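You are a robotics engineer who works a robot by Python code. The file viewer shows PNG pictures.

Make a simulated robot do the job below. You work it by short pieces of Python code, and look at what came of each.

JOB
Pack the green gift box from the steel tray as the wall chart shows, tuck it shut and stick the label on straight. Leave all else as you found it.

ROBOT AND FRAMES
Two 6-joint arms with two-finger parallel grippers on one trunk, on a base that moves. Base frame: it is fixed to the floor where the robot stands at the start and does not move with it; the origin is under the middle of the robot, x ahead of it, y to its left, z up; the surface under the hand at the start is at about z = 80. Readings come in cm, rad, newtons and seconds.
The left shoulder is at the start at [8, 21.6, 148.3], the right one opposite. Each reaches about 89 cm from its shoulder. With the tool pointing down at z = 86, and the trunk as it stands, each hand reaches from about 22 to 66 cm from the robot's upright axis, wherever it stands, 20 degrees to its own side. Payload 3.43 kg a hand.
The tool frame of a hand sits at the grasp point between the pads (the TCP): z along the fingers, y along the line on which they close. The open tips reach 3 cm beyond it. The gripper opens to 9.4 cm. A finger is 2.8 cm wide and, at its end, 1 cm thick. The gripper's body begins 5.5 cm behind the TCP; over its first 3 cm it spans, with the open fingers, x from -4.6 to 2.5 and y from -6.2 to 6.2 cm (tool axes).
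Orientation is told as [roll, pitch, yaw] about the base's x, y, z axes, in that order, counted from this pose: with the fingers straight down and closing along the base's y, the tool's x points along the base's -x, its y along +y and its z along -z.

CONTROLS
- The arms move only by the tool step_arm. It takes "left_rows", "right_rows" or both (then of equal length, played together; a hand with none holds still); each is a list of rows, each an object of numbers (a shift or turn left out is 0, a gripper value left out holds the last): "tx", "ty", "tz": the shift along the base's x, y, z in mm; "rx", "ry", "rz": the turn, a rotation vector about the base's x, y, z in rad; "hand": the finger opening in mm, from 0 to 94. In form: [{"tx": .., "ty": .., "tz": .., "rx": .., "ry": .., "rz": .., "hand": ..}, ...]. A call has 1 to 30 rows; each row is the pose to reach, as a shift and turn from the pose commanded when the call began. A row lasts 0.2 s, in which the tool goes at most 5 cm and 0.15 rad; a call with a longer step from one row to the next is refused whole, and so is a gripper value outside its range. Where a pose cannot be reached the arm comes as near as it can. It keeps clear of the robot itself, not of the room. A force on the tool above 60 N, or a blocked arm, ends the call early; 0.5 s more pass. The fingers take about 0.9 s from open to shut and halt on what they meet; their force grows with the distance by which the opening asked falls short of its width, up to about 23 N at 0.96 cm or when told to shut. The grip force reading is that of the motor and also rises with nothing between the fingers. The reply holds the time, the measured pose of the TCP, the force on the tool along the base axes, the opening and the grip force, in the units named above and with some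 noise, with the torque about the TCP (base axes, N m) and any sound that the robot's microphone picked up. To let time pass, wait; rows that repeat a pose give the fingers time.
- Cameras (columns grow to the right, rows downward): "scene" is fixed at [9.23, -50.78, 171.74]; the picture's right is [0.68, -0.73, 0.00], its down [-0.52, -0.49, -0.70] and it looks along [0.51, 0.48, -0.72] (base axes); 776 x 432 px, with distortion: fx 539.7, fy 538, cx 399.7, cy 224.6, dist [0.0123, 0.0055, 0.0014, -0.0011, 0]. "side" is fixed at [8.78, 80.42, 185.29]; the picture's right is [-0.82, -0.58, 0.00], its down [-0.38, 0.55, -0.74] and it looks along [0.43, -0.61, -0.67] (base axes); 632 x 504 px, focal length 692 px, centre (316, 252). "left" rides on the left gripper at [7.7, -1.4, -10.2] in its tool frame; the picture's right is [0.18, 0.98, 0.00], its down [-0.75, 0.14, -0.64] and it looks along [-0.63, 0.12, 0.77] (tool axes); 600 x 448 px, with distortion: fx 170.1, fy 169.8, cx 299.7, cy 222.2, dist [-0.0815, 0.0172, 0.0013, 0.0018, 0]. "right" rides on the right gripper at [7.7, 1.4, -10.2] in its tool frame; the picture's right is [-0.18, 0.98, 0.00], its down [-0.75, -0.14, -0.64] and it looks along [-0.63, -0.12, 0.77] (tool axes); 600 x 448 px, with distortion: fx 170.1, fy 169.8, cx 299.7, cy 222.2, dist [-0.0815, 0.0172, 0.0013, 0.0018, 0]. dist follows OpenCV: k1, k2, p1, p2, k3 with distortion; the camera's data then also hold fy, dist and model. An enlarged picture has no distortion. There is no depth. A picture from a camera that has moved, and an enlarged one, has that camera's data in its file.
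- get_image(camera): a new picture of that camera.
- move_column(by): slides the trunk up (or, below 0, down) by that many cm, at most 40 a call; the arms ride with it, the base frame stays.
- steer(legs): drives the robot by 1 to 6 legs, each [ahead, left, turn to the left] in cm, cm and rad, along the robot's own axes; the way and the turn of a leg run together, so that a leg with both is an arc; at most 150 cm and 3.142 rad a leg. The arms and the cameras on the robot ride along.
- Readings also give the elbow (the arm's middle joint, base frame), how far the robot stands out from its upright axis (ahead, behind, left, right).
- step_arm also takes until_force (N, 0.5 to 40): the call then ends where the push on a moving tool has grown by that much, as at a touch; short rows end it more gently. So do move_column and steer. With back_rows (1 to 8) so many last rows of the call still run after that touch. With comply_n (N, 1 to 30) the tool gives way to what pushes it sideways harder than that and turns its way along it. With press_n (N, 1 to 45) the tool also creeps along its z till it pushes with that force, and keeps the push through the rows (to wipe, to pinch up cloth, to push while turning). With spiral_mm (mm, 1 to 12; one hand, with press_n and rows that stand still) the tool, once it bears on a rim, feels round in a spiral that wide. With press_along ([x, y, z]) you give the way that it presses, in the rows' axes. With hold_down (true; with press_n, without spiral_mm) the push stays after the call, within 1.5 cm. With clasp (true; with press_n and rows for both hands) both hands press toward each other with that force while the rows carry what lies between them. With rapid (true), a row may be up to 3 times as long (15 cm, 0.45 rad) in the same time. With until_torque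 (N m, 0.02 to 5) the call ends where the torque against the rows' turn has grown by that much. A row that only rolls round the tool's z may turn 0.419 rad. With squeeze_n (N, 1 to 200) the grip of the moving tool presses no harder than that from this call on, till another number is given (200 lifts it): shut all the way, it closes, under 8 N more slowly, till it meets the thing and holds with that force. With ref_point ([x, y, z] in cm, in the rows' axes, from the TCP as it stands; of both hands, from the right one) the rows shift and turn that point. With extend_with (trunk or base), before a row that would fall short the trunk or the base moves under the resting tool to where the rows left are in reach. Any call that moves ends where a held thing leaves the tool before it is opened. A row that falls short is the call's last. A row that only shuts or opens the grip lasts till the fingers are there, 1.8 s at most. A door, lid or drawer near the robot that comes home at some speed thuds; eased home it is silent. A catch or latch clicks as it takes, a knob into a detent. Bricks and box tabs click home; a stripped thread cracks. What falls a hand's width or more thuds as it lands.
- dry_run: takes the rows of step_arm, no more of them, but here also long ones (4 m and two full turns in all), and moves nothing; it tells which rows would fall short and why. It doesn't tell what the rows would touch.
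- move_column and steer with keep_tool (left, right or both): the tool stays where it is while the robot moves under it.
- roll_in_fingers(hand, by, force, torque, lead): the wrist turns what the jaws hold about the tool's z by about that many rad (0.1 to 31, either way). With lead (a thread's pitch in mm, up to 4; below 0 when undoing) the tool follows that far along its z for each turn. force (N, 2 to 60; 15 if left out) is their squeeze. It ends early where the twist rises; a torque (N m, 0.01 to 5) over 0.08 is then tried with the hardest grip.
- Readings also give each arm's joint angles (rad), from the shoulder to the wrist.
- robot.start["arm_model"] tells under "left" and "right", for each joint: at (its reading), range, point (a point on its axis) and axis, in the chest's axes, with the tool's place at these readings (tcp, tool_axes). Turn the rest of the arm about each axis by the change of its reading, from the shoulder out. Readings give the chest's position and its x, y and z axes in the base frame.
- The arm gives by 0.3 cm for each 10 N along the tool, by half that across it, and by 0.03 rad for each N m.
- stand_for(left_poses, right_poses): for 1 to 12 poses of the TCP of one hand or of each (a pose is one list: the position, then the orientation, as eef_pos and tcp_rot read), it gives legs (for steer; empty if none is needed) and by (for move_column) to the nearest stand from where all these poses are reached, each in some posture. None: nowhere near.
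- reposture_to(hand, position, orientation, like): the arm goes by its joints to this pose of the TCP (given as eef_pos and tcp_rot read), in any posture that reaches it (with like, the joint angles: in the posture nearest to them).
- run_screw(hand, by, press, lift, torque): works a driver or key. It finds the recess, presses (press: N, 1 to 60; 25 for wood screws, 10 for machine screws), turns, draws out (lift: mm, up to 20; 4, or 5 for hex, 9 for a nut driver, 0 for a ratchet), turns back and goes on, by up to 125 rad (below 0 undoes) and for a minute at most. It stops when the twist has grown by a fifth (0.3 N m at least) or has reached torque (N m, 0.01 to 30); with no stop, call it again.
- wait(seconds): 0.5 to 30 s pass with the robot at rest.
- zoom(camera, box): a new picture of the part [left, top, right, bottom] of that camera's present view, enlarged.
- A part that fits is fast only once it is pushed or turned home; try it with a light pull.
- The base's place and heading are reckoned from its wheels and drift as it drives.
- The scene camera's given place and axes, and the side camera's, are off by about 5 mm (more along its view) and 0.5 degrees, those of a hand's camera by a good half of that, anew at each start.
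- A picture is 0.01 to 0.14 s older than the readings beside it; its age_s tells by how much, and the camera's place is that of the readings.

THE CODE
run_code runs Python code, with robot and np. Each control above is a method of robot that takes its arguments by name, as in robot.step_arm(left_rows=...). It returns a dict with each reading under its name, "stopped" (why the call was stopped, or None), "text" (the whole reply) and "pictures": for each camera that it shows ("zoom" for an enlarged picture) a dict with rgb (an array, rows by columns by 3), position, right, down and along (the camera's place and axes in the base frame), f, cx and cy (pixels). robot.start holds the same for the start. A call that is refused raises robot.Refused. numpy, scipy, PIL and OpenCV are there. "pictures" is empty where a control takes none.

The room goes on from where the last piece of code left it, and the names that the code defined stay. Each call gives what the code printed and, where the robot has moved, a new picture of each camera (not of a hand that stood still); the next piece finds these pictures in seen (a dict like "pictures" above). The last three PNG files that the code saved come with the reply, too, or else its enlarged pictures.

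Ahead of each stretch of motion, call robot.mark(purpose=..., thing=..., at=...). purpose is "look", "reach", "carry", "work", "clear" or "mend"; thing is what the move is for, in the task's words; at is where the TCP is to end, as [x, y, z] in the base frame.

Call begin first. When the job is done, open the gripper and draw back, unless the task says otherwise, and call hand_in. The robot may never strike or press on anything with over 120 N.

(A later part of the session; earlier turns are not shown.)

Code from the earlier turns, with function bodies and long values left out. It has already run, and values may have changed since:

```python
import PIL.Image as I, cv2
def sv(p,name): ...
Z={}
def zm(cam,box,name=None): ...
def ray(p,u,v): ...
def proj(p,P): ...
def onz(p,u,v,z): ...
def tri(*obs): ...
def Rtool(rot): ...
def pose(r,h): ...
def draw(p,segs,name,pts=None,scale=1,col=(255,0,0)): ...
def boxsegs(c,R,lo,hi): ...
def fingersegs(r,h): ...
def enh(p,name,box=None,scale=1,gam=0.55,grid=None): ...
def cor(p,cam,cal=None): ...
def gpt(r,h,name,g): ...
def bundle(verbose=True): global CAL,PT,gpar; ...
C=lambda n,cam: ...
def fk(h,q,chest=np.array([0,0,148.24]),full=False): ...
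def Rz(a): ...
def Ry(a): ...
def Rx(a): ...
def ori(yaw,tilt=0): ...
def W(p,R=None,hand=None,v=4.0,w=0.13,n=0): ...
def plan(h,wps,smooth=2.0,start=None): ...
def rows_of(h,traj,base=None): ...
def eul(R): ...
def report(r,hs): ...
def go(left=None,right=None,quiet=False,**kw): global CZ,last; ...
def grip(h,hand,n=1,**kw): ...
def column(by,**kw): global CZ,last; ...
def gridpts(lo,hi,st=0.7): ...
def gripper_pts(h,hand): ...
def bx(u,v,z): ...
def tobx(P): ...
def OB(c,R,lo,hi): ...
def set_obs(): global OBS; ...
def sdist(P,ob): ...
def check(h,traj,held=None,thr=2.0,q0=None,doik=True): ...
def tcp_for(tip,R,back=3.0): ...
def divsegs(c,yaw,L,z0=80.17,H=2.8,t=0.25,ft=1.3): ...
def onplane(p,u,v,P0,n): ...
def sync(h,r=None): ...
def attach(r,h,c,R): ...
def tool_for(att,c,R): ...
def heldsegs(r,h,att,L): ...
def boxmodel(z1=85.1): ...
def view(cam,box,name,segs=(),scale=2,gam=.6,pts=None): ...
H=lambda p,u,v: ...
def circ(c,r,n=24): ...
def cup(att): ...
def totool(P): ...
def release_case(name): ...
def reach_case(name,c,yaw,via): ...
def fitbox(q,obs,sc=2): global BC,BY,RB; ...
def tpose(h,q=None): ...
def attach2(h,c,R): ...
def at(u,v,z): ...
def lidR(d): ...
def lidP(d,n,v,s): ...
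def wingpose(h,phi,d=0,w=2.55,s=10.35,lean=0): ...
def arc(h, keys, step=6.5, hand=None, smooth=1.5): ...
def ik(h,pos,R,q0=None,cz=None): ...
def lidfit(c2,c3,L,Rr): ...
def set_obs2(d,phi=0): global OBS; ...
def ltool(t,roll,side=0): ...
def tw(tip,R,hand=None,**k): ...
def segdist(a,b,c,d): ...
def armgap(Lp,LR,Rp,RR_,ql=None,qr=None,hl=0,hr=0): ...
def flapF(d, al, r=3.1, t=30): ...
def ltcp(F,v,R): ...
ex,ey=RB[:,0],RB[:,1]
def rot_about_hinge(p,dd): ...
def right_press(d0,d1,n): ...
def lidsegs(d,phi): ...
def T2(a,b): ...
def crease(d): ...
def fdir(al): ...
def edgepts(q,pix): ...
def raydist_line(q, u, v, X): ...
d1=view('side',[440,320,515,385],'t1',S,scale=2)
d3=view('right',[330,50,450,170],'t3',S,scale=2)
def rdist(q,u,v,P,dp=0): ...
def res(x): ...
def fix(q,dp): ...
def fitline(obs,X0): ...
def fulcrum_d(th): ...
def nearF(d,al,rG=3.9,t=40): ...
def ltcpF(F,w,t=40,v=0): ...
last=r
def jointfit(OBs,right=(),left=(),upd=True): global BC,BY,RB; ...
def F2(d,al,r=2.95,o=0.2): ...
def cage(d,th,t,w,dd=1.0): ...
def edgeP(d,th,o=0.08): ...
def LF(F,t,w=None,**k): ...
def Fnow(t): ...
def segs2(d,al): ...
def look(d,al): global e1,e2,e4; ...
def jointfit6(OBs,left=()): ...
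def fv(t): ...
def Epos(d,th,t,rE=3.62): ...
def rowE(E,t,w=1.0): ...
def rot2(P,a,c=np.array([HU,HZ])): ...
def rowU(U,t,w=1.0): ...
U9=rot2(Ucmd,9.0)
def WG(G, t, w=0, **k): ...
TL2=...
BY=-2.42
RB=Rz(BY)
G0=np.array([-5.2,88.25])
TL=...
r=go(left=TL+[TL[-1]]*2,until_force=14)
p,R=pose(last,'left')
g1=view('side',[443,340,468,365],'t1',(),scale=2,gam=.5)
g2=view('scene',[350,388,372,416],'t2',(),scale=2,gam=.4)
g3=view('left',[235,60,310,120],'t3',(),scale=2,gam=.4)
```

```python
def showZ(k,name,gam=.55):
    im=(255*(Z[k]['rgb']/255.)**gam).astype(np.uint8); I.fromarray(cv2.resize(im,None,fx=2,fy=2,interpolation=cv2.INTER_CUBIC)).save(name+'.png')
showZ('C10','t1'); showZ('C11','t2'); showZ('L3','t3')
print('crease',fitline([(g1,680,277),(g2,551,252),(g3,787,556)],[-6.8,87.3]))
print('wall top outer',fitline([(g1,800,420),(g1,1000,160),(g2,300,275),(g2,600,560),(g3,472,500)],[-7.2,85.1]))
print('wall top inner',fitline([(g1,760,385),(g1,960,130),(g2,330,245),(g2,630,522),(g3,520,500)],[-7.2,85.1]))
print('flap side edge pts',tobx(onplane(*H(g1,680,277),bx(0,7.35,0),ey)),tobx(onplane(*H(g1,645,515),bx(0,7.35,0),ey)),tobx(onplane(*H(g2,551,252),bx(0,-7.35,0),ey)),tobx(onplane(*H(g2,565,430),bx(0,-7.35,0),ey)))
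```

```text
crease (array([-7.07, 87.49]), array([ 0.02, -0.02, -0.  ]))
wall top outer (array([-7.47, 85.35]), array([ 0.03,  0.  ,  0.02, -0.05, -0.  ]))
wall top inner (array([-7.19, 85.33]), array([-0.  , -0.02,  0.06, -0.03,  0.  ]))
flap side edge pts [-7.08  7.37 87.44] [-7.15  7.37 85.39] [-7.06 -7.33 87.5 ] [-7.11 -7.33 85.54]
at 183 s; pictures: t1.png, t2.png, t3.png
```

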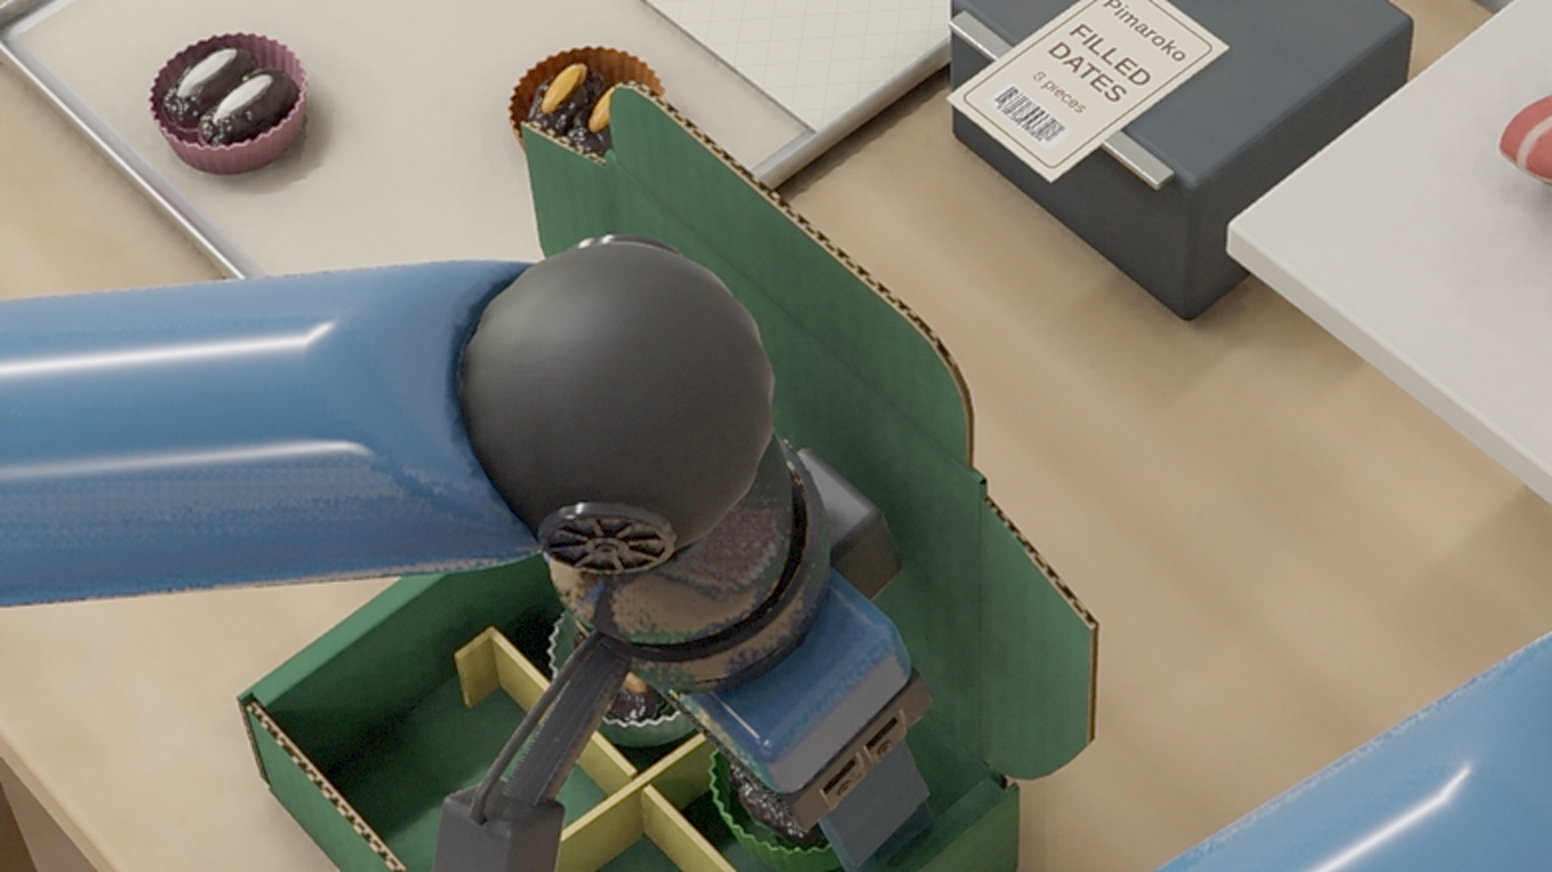

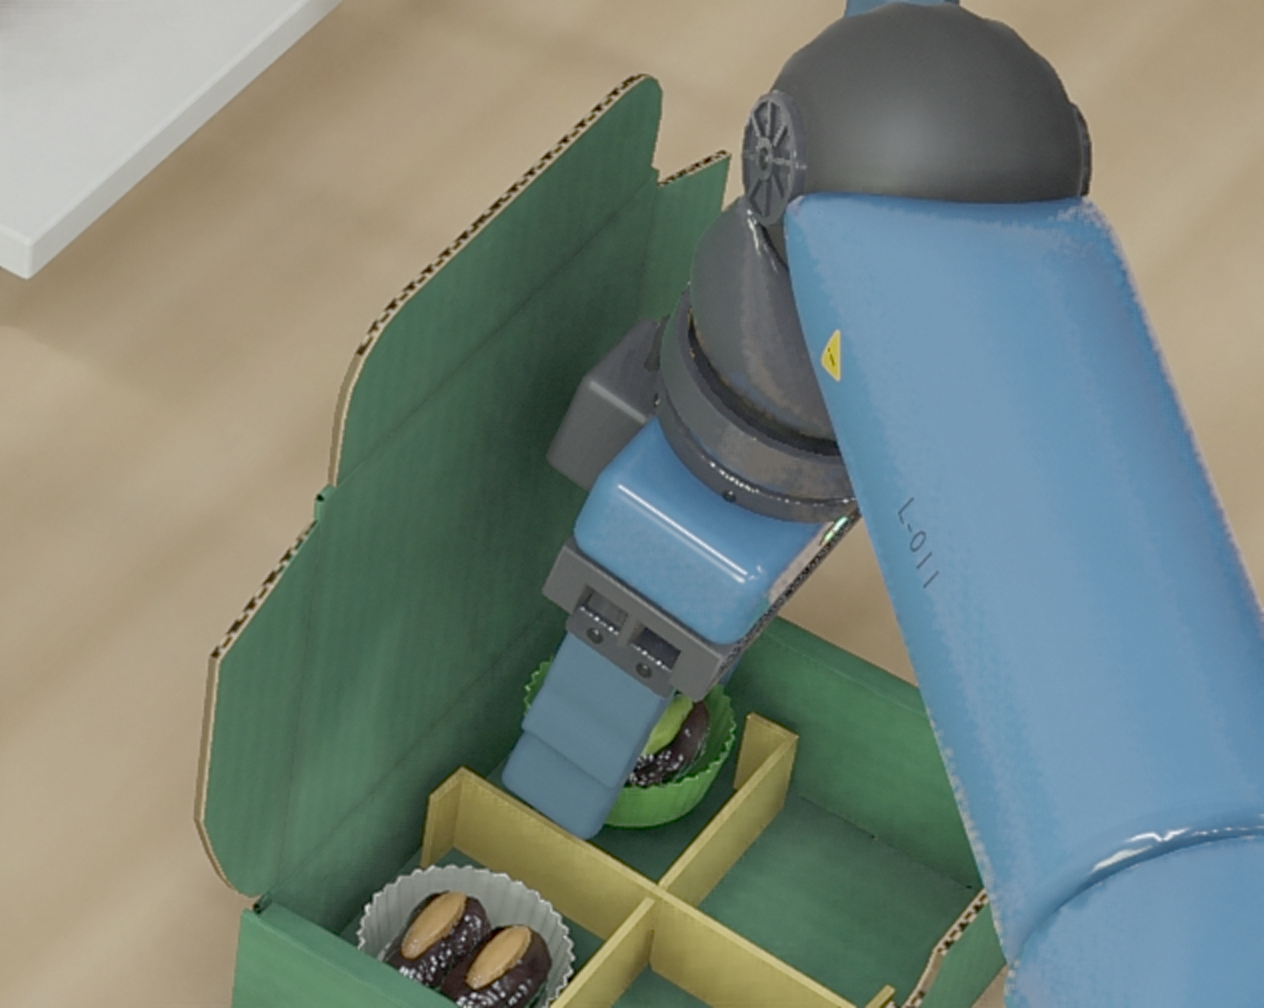

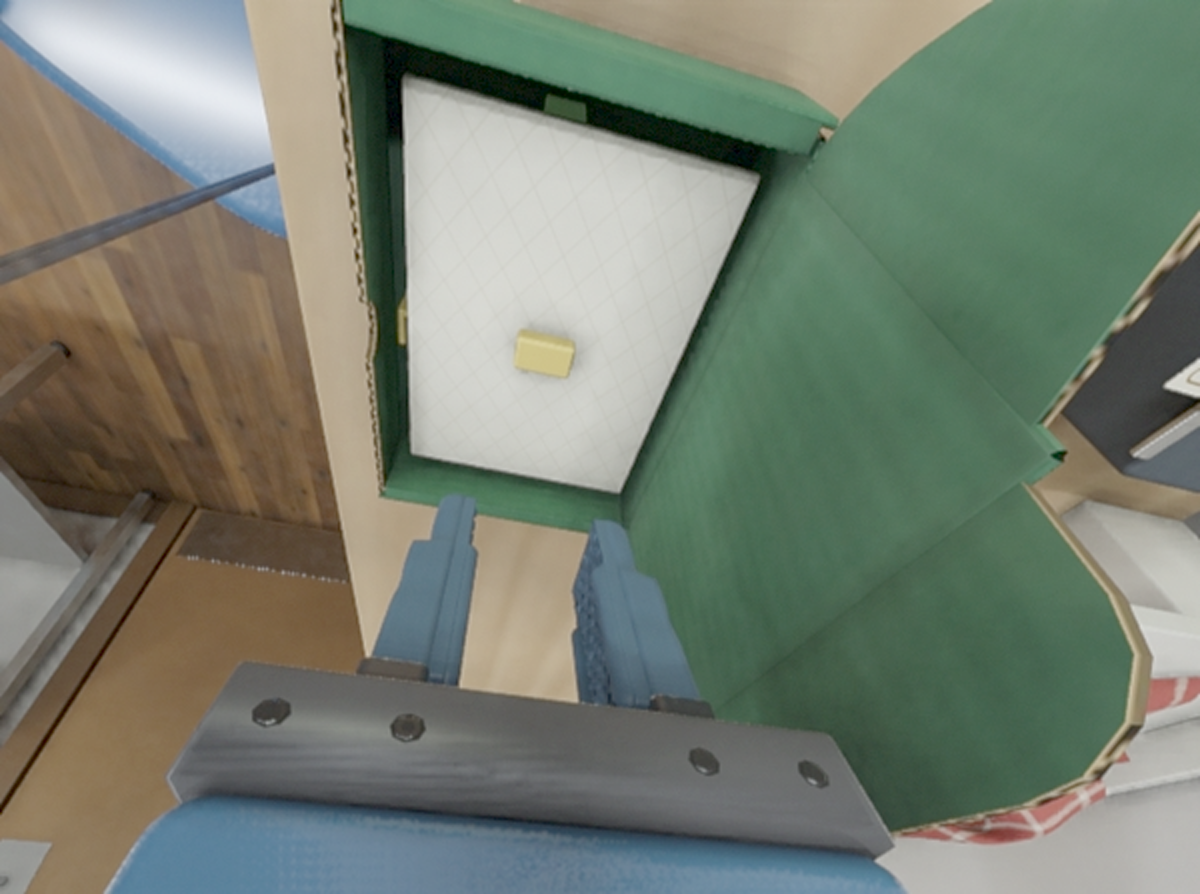

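```python
print('pad FR corner (bottom z83.0 / top 83.45)',tobx(onz(*H(g2,655,510),83.0)),tobx(onz(*H(g2,645,478),83.45)))
print('pad front edge left',tobx(onz(*H(g1,545,597),83.45)),tobx(onz(*H(g1,575,545),83.45)),tobx(onz(*H(g1,580,570),83.0)))
print('wall inner top, same cams',tobx(onz(*H(g1,760,385),85.15)),tobx(onz(*H(g2,330,245),85.15)),'outer',tobx(onz(*H(g1,800,420),85.15)),tobx(onz(*H(g2,300,275),85.15)))
def crop(k,box,name,sc=5,gam=.45):
    im=(255*(Z[k]['rgb']/255.)**gam).astype(np.uint8)[box[1]:box[3],box[0]:box[2]]; I.fromarray(cv2.resize(im,None,fx=sc,fy=sc,interpolation=cv2.INTER_CUBIC)).save(name+'.png')
crop('L3',[160,20,320,200],'t1')
showZ('L1','t2'); showZ('P3','t3')
```

```text
pad FR corner (bottom z83.0 / top 83.45) [-6.34 -6.99 83.  ] [-6.38 -6.99 83.45]
pad front edge left [-6.4   6.71 83.45] [-6.35  6.26 83.45] [-6.33  6.04 83.  ]
wall inner top, same cams [-7.13  5.92 85.15] [-7.19 -5.44 85.15] outer [-7.44  6.01 85.15] [-7.43 -5.46 85.15]
at 183 s; pictures: t1.png, t2.png, t3.png
```

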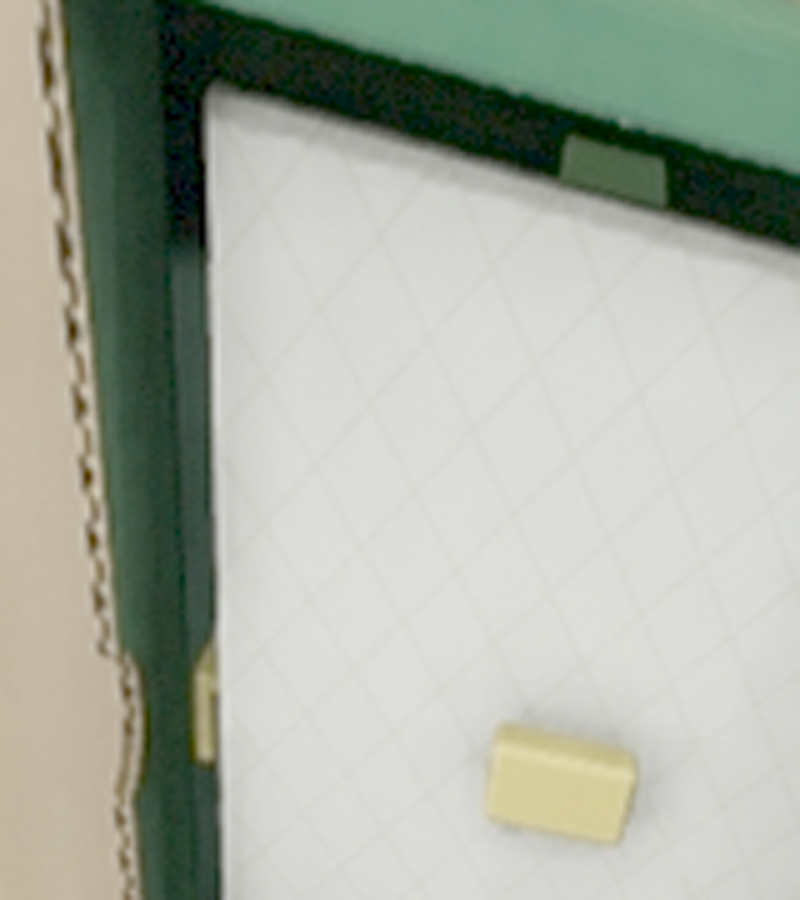

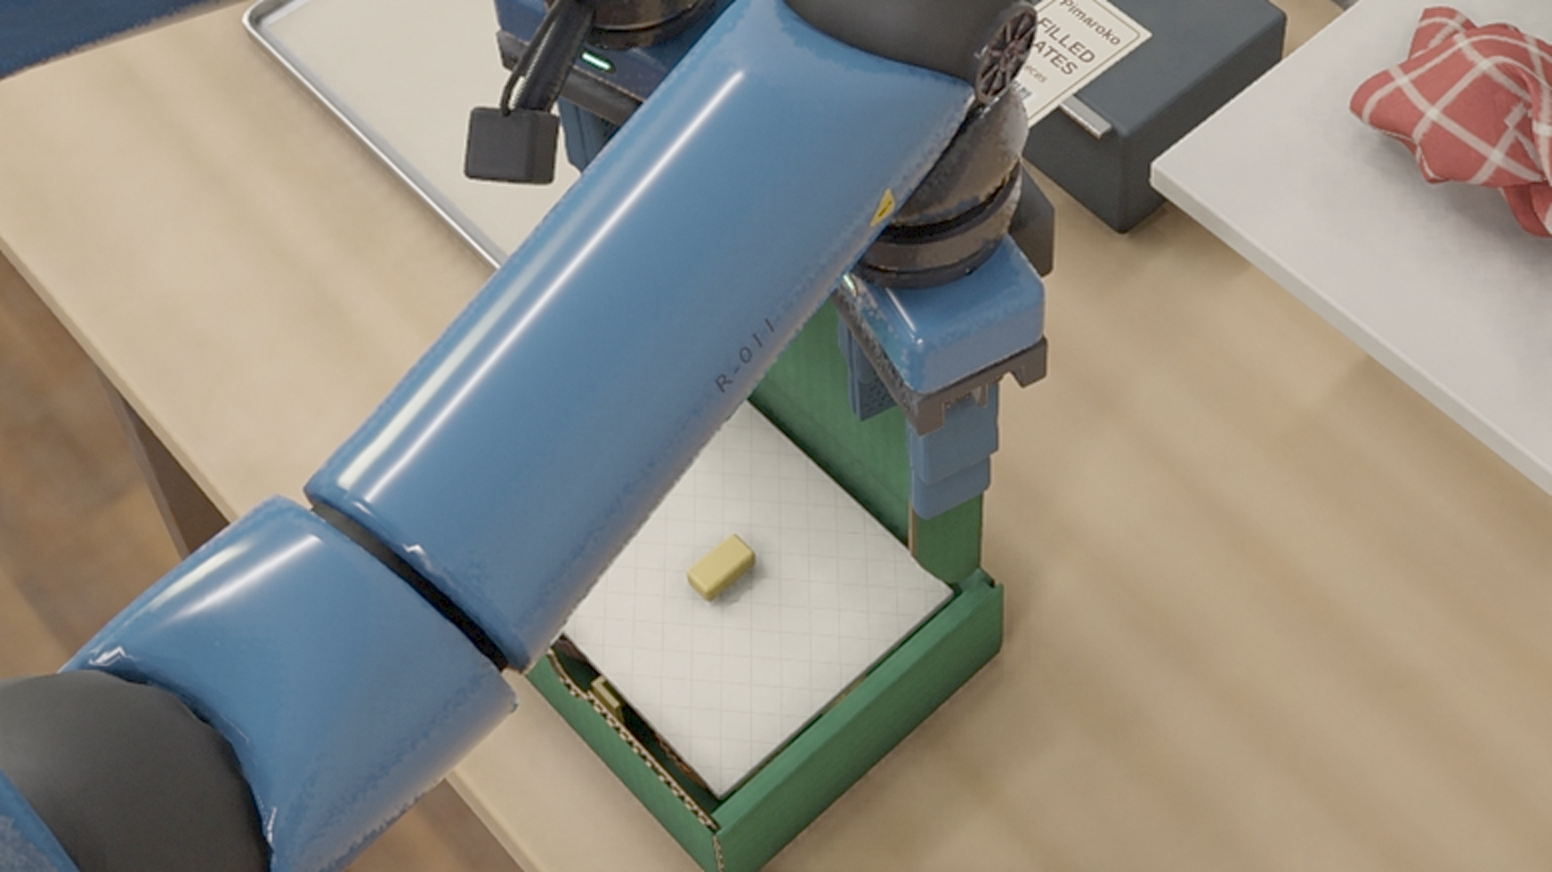

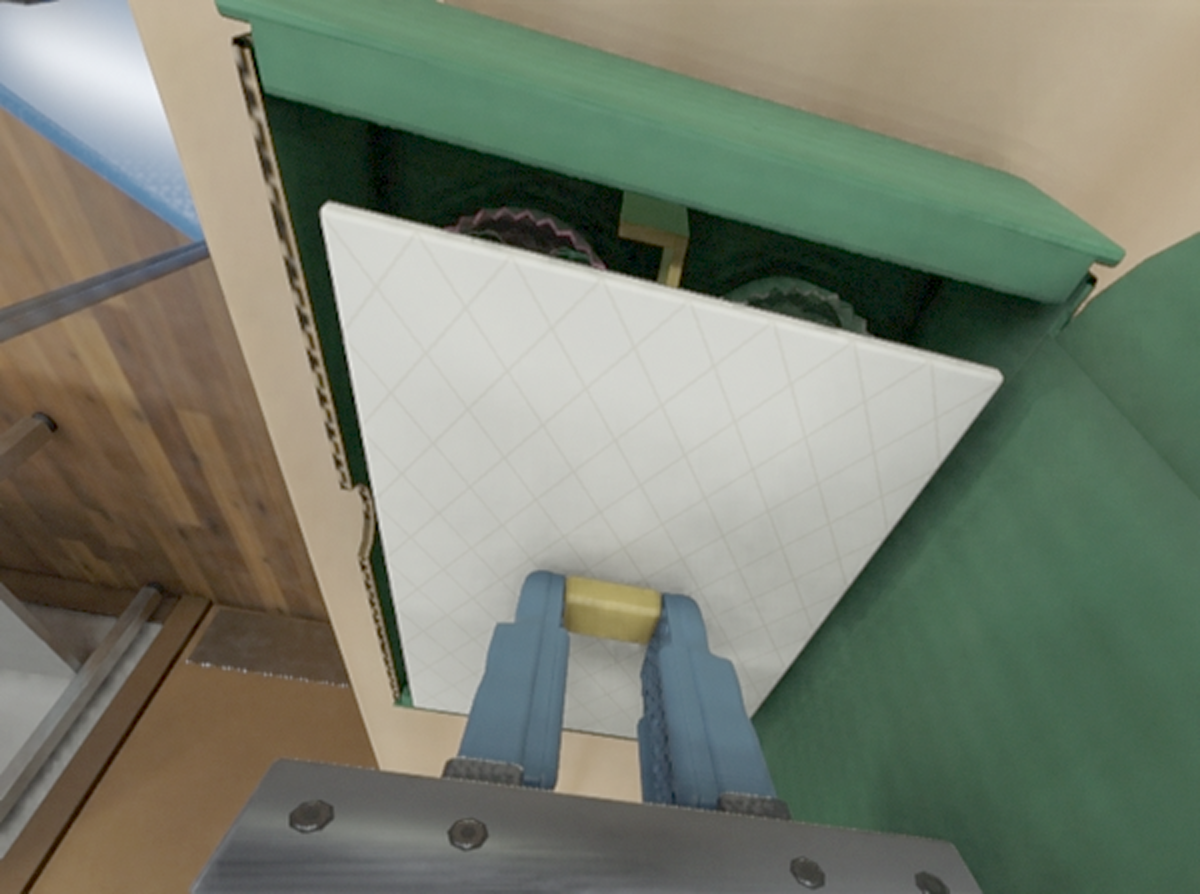

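```python
q=cor(Z['L1'],'scene')
crop('L1',[260,305,380,420],'t1',sc=8,gam=.5)
q3=cor(Z['L3'],'left')
crop('L3',[170,130,230,190],'t2',sc=14,gam=.45)
```

```text
at 183 s; pictures: t1.png, t2.png
```

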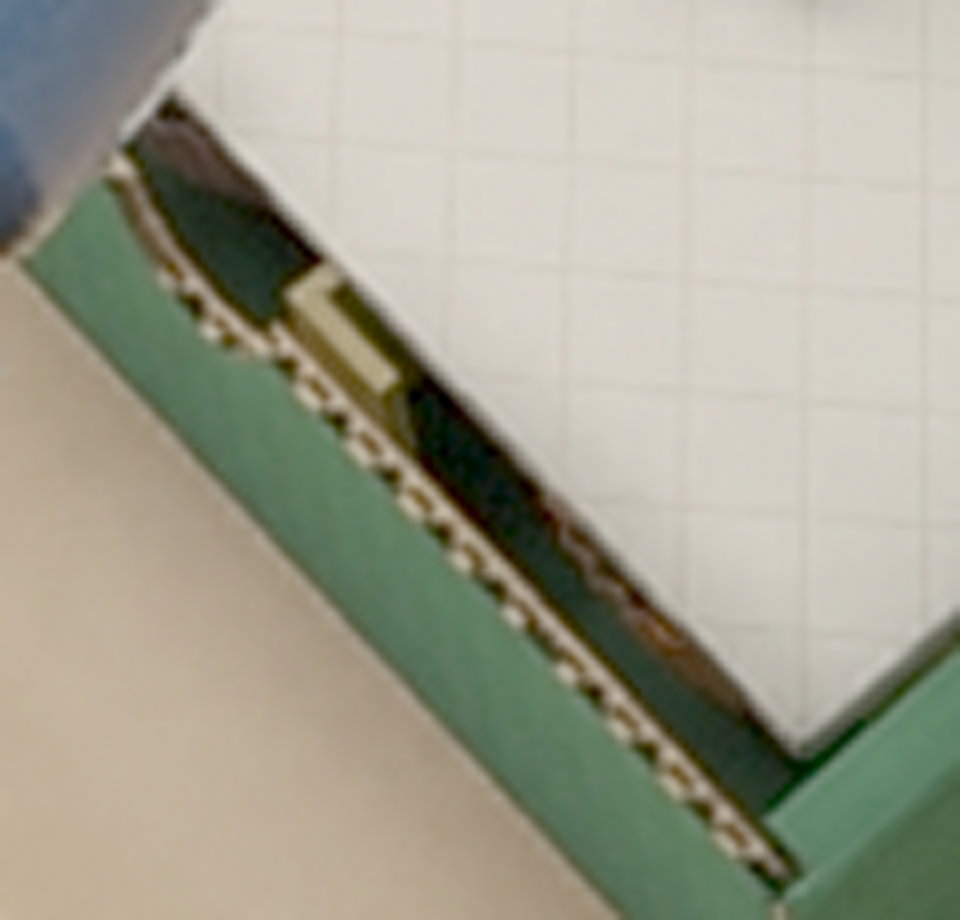

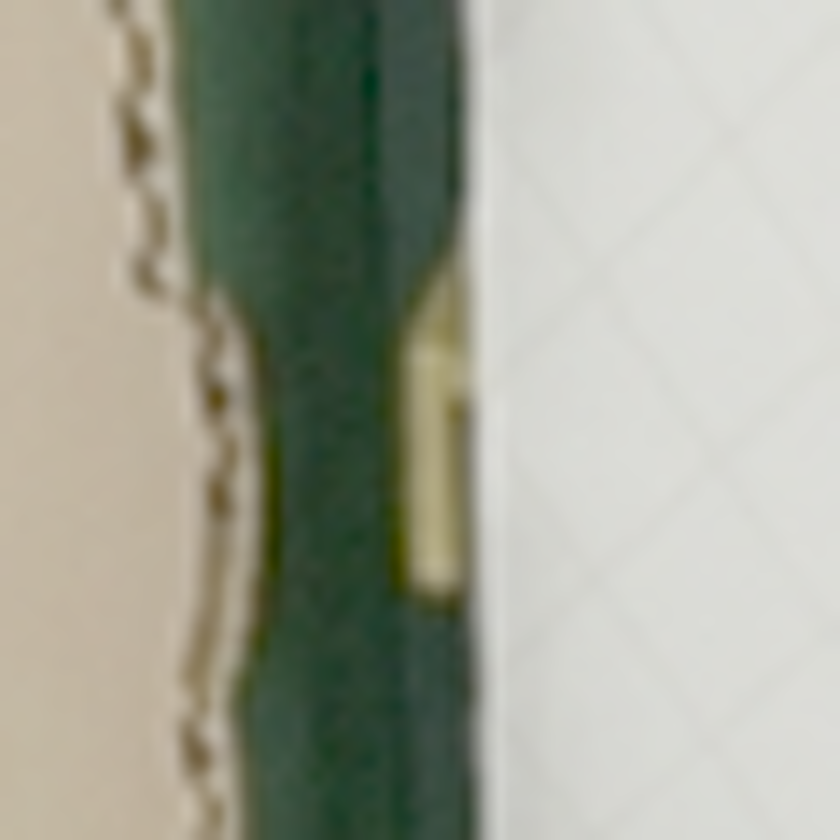

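```python
def cp(q,box,sc,u,v): return (q,box[0]+(u+.5)/sc-.5,box[1]+(v+.5)/sc-.5)
b=[260,305]
A=onz(*cp(q,b,8,440,470),85.15); B=onz(*cp(q,b,8,770,835),85.15); dv=(B-A)/np.linalg.norm(B-A); nu=np.array([-dv[1],dv[0],0]); nu*=np.sign(nu[0])
print('wall dir',np.degrees(np.arctan2(nu[1],nu[0])))
for nm,(u,v,z) in dict(wall_out=(560,640,85.15),footA=(284,296,83.1),footB=(380,394,83.1),padbot=(450,405,83.1),padbot2=(740,695,83.1),padcornerbot=(800,765,83.1),padcornertop=(795,740,83.45),orange=(585,580,82.2),pink=(230,200,80.4)).items():
    print(nm,round((onz(*cp(q,b,8,u,v),z)-A)@nu,2))
b=[170,130]
A=onz(*cp(q3,b,14,180,100),85.15); B=onz(*cp(q3,b,14,240,800),85.15); dv=(B-A)/np.linalg.norm(B-A); nu=np.array([-dv[1],dv[0],0]); nu*=np.sign(nu[0])
for nm,(u,v,z) in dict(foot=(405,470,83.1),footin=(450,470,83.1),pad=(468,470,83.45),floorline=(380,100,80.3)).items():
    print('L3',nm,round((onz(*cp(q3,b,14,u,v),z)-A)@nu,2))
# triangulate foot top corner from both
print('foot end height',tri(cp(q,[260,305],8,380,394),cp(q3,[170,130],14,405,597)))
print('now: pad corner bottom',tobx(onz(*H(g2,655,510),83.1))[0]-tobx(onz(*H(g2,630,522),85.15))[0])
print('flap thickness',np.linalg.norm(onplane(*H(g1,665,400),bx(0,7.35,0),ey)-onplane(*H(g1,620,385),bx(0,7.35,0),ey)))
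```

```text
wall dir -3.863795264915294
wall_out -0.23
footA 0.49
footB 0.54
padbot 0.96
padbot2 1.14
padcornerbot 1.12
padcornertop 1.15
orange 1.01
pink 1.37
L3 foot 0.66
L3 footin 0.94
L3 pad 1.13
L3 floorline -0.05
foot end height (array([ 33.1 , -10.15,  83.13]), array([0.04, 0.04]))
now: pad corner bottom 0.7359129583992221
flap thickness 0.2922688450337358
at 183 s; pictures: none, as the robot has not moved
```

```python
def gap(q,wall,pad,z=83.45,sc=2):
    f=lambda u,v:(q,(u+.5)/sc-.5,(v+.5)/sc-.5)
    A=onz(*f(*wall[0]),85.15); return [round((onz(*f(*p),z)-A)@RB[:,0],2) for p in pad]
crop2=lambda q,box,name,sc=5,gam=.45:I.fromarray(cv2.resize((255*(q['rgb']/255.)**gam).astype(np.uint8)[box[1]:box[3],box[0]:box[2]],None,fx=sc,fy=sc,interpolation=cv2.INTER_CUBIC)).save(name+'.png')
crop2(d1,[100,190,250,330],'t1',sc=6)
showZ('L2','t2'); showZ('S0','t3')
```

```text
at 183 s; pictures: t1.png, t2.png, t3.png
```

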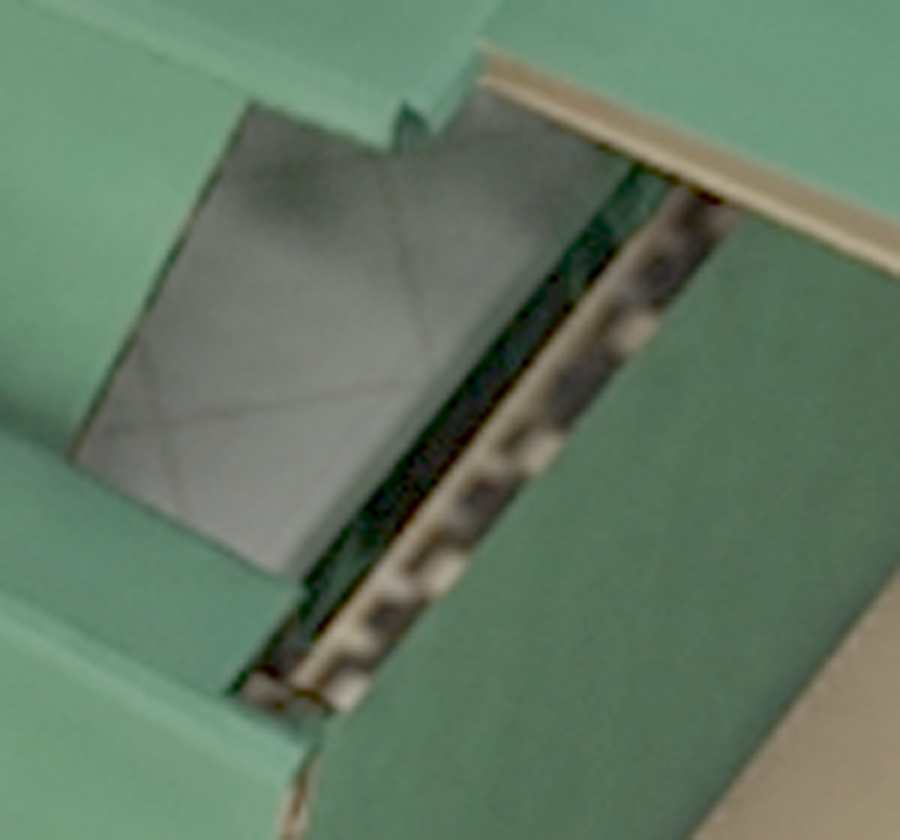

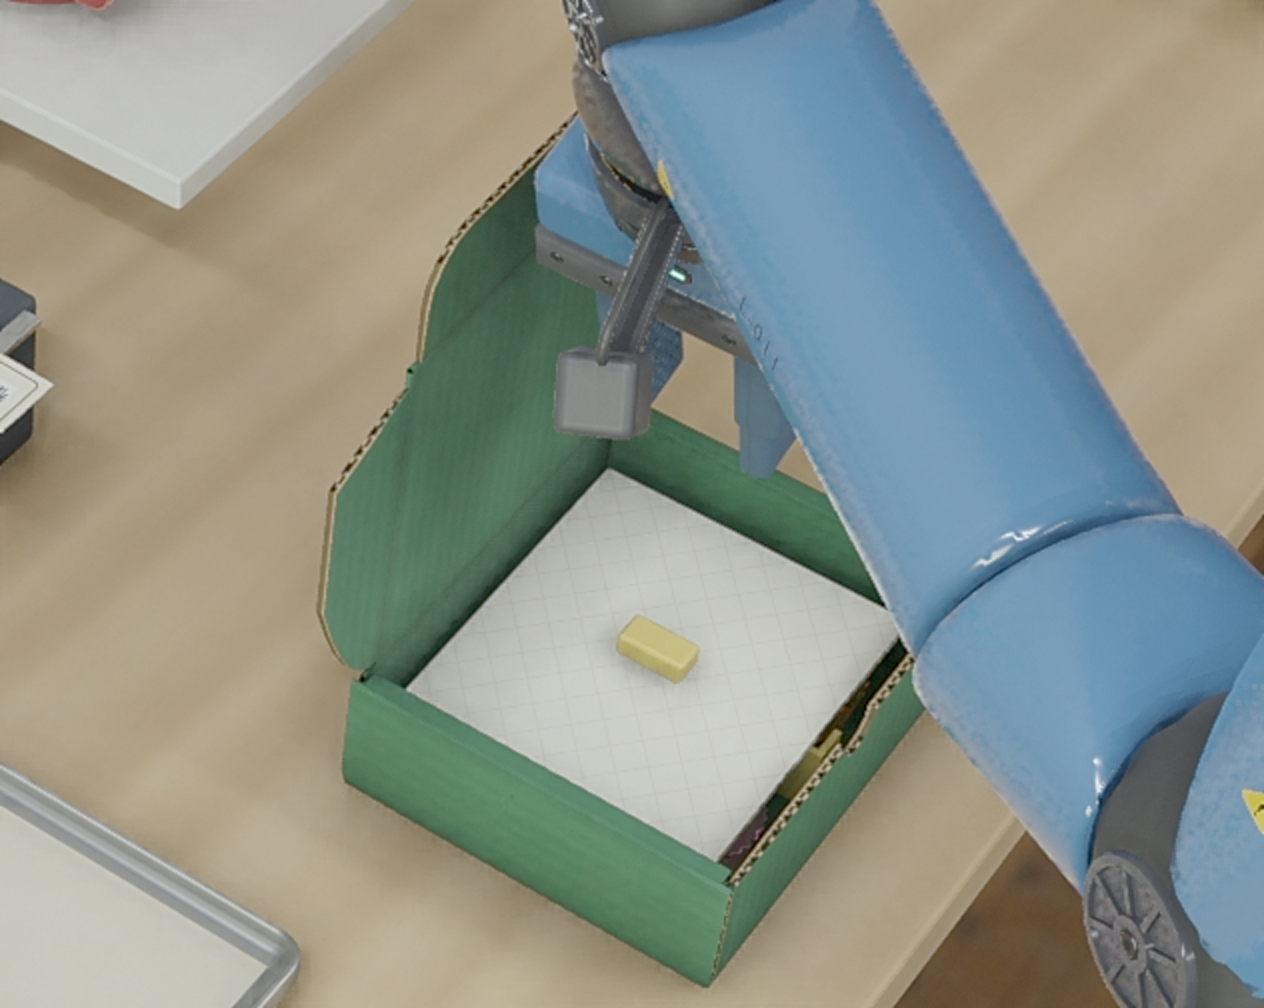

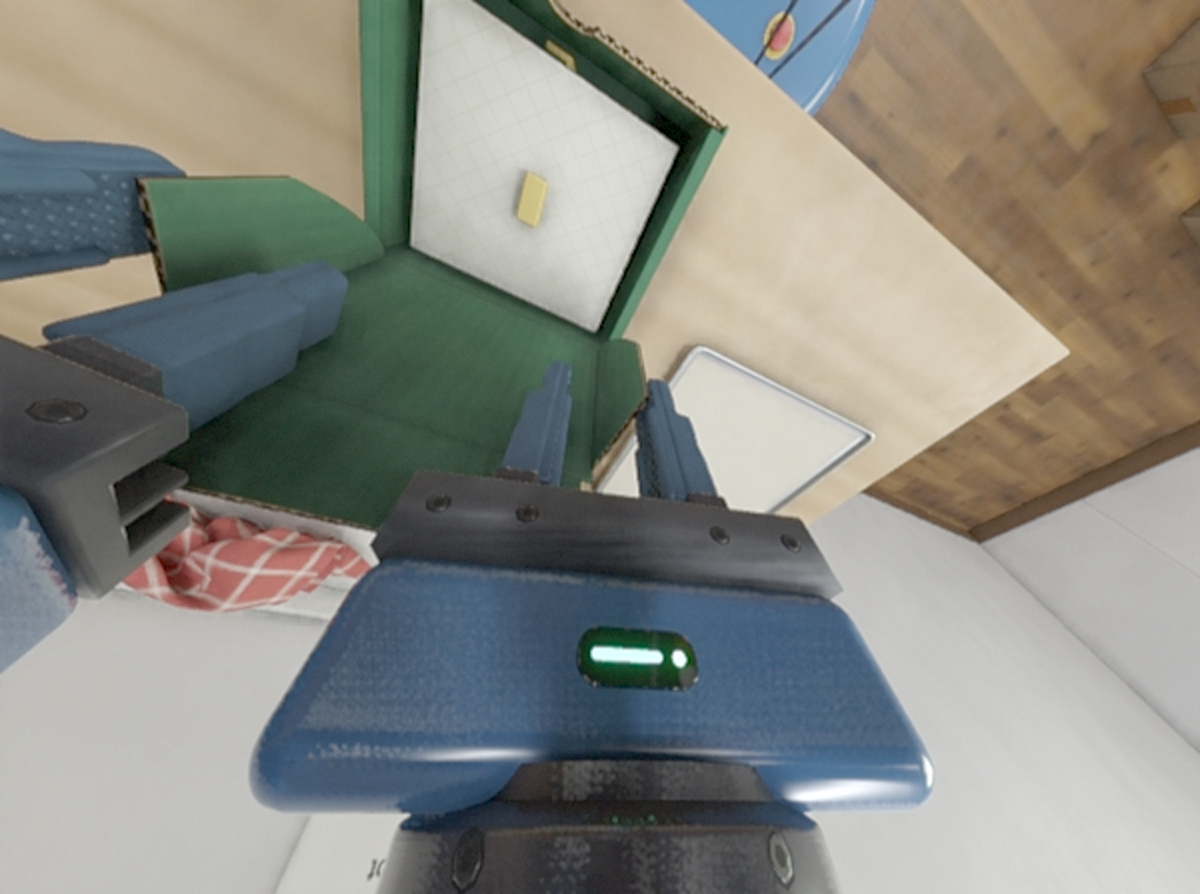

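```python
b=[100,190]
A=onz(*cp(d1,b,6,450,460),85.15); print('after first slide',round((onz(*cp(d1,b,6,420,425),83.1)-A)@RB[:,0],2),round((onz(*cp(d1,b,6,400,415),83.45)-A)@RB[:,0],2))
qq=cor(Z['L2'],'side'); A=onz(*H(qq,750,850),85.15); print('after laying',round((onz(*H(qq,735,843),83.1)-A)@RB[:,0],2))
A=onz(*H(g1,640,525),85.15); print('now',round((onz(*H(g1,580,570),83.1)-A)@RB[:,0],2),round((onz(*H(g1,560,565),83.45)-A)@RB[:,0],2))
for k in('W1','W2','F1'): print(k,Z[k]['position'])
showZ('W1','t1',.4); showZ('W2','t2',.4)
g4=view('right',[300,0,600,225],'t3',(),scale=2,gam=.35)
```

```text
after first slide 0.8 0.78
after laying 1.1
now 0.74 0.74
W1 [21.4  -2.64 86.59]
W2 [ 37.62 -21.39  99.19]
F1 [21.83 -0.16 97.36]
at 183 s; pictures: t1.png, t2.png, t3.png
```

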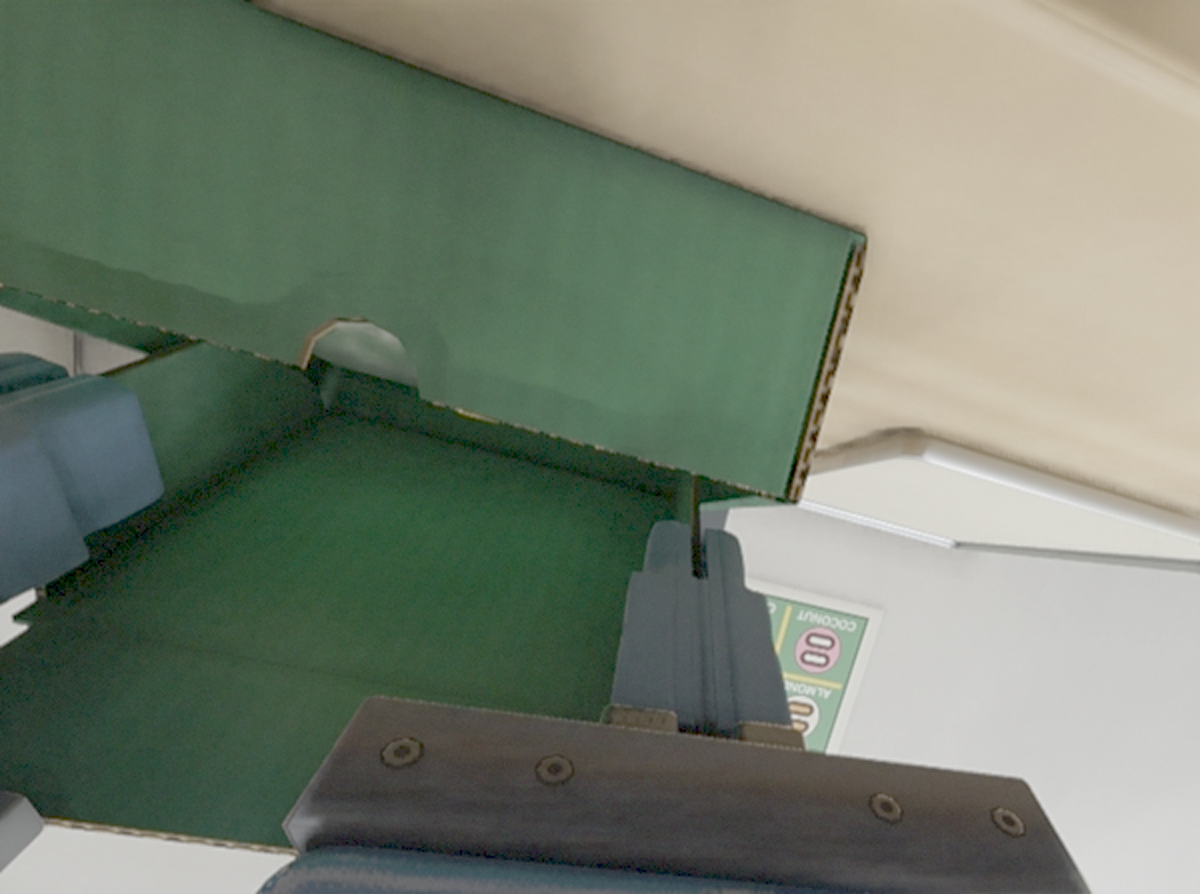

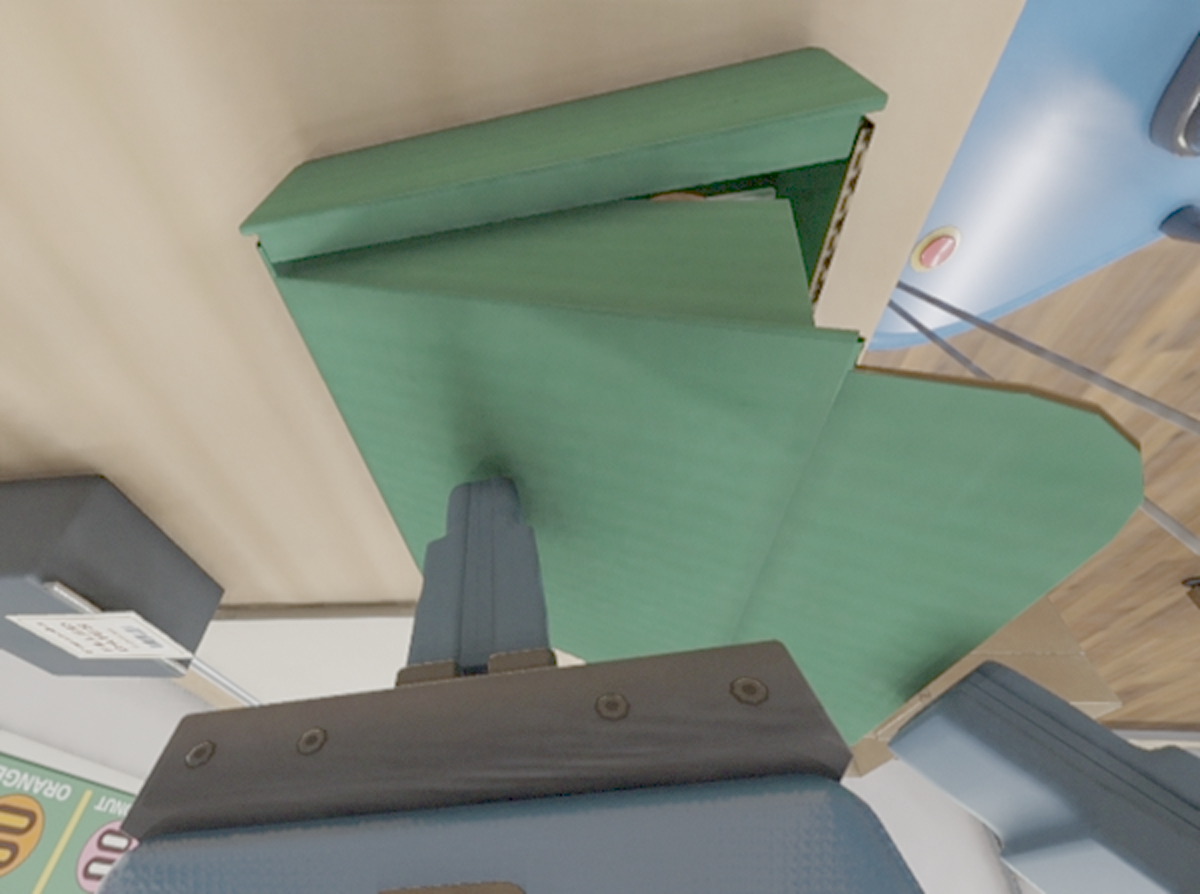

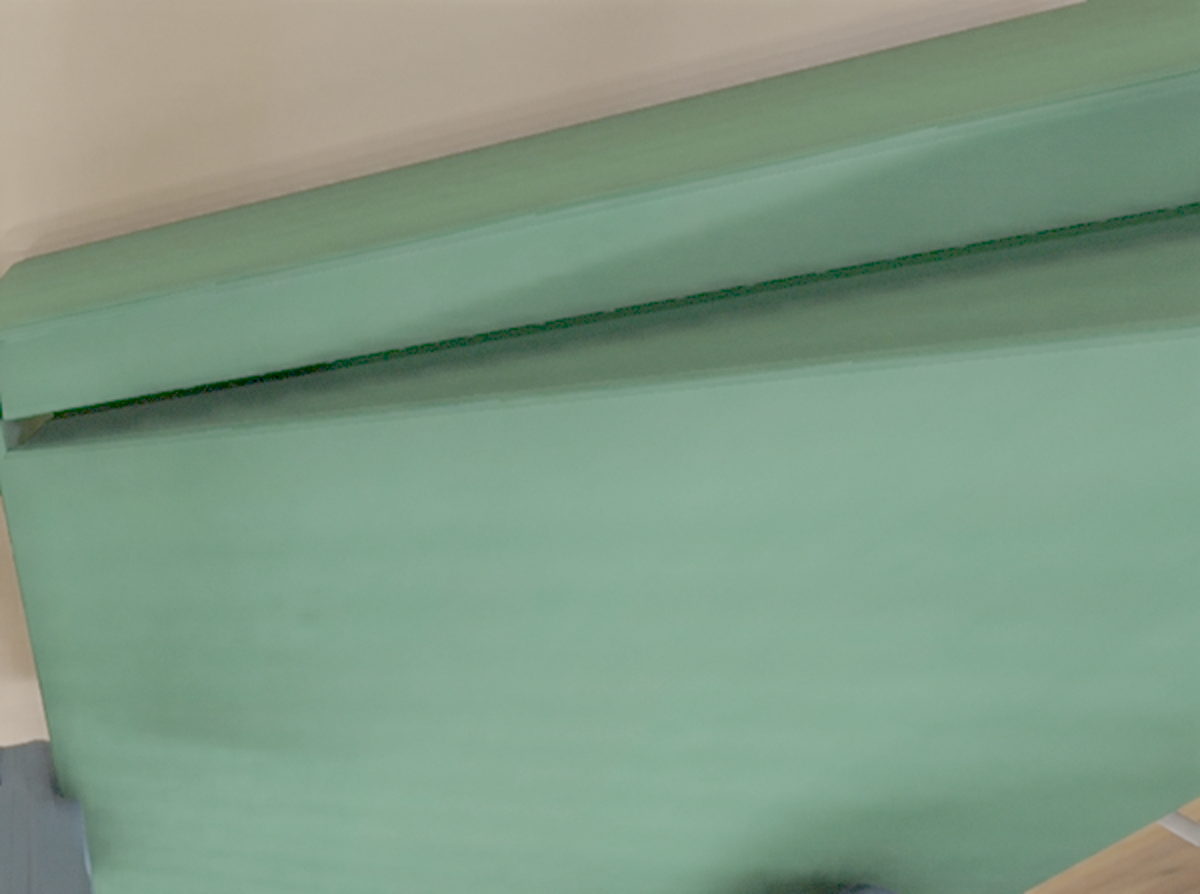

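```python
qq=cor(Z['W2'],'right')
crop2(qq,[350,40,450,130],'t1',sc=10,gam=.35); crop2(d3,[130,90,260,230],'t2',sc=7,gam=.35)
A=onz(*H(qq,846,175),85.15); print('before',(onz(*H(qq,776,189),83.45)-A)@RB)
A=onz(*H(d3,441,380),85.15); print('after',(onz(*H(d3,341,372),83.45)-A)@RB)
```

```text
before [ 0.89  0.62 -1.7 ]
after [ 0.81  0.35 -1.7 ]
at 183 s; pictures: t1.png, t2.png
```

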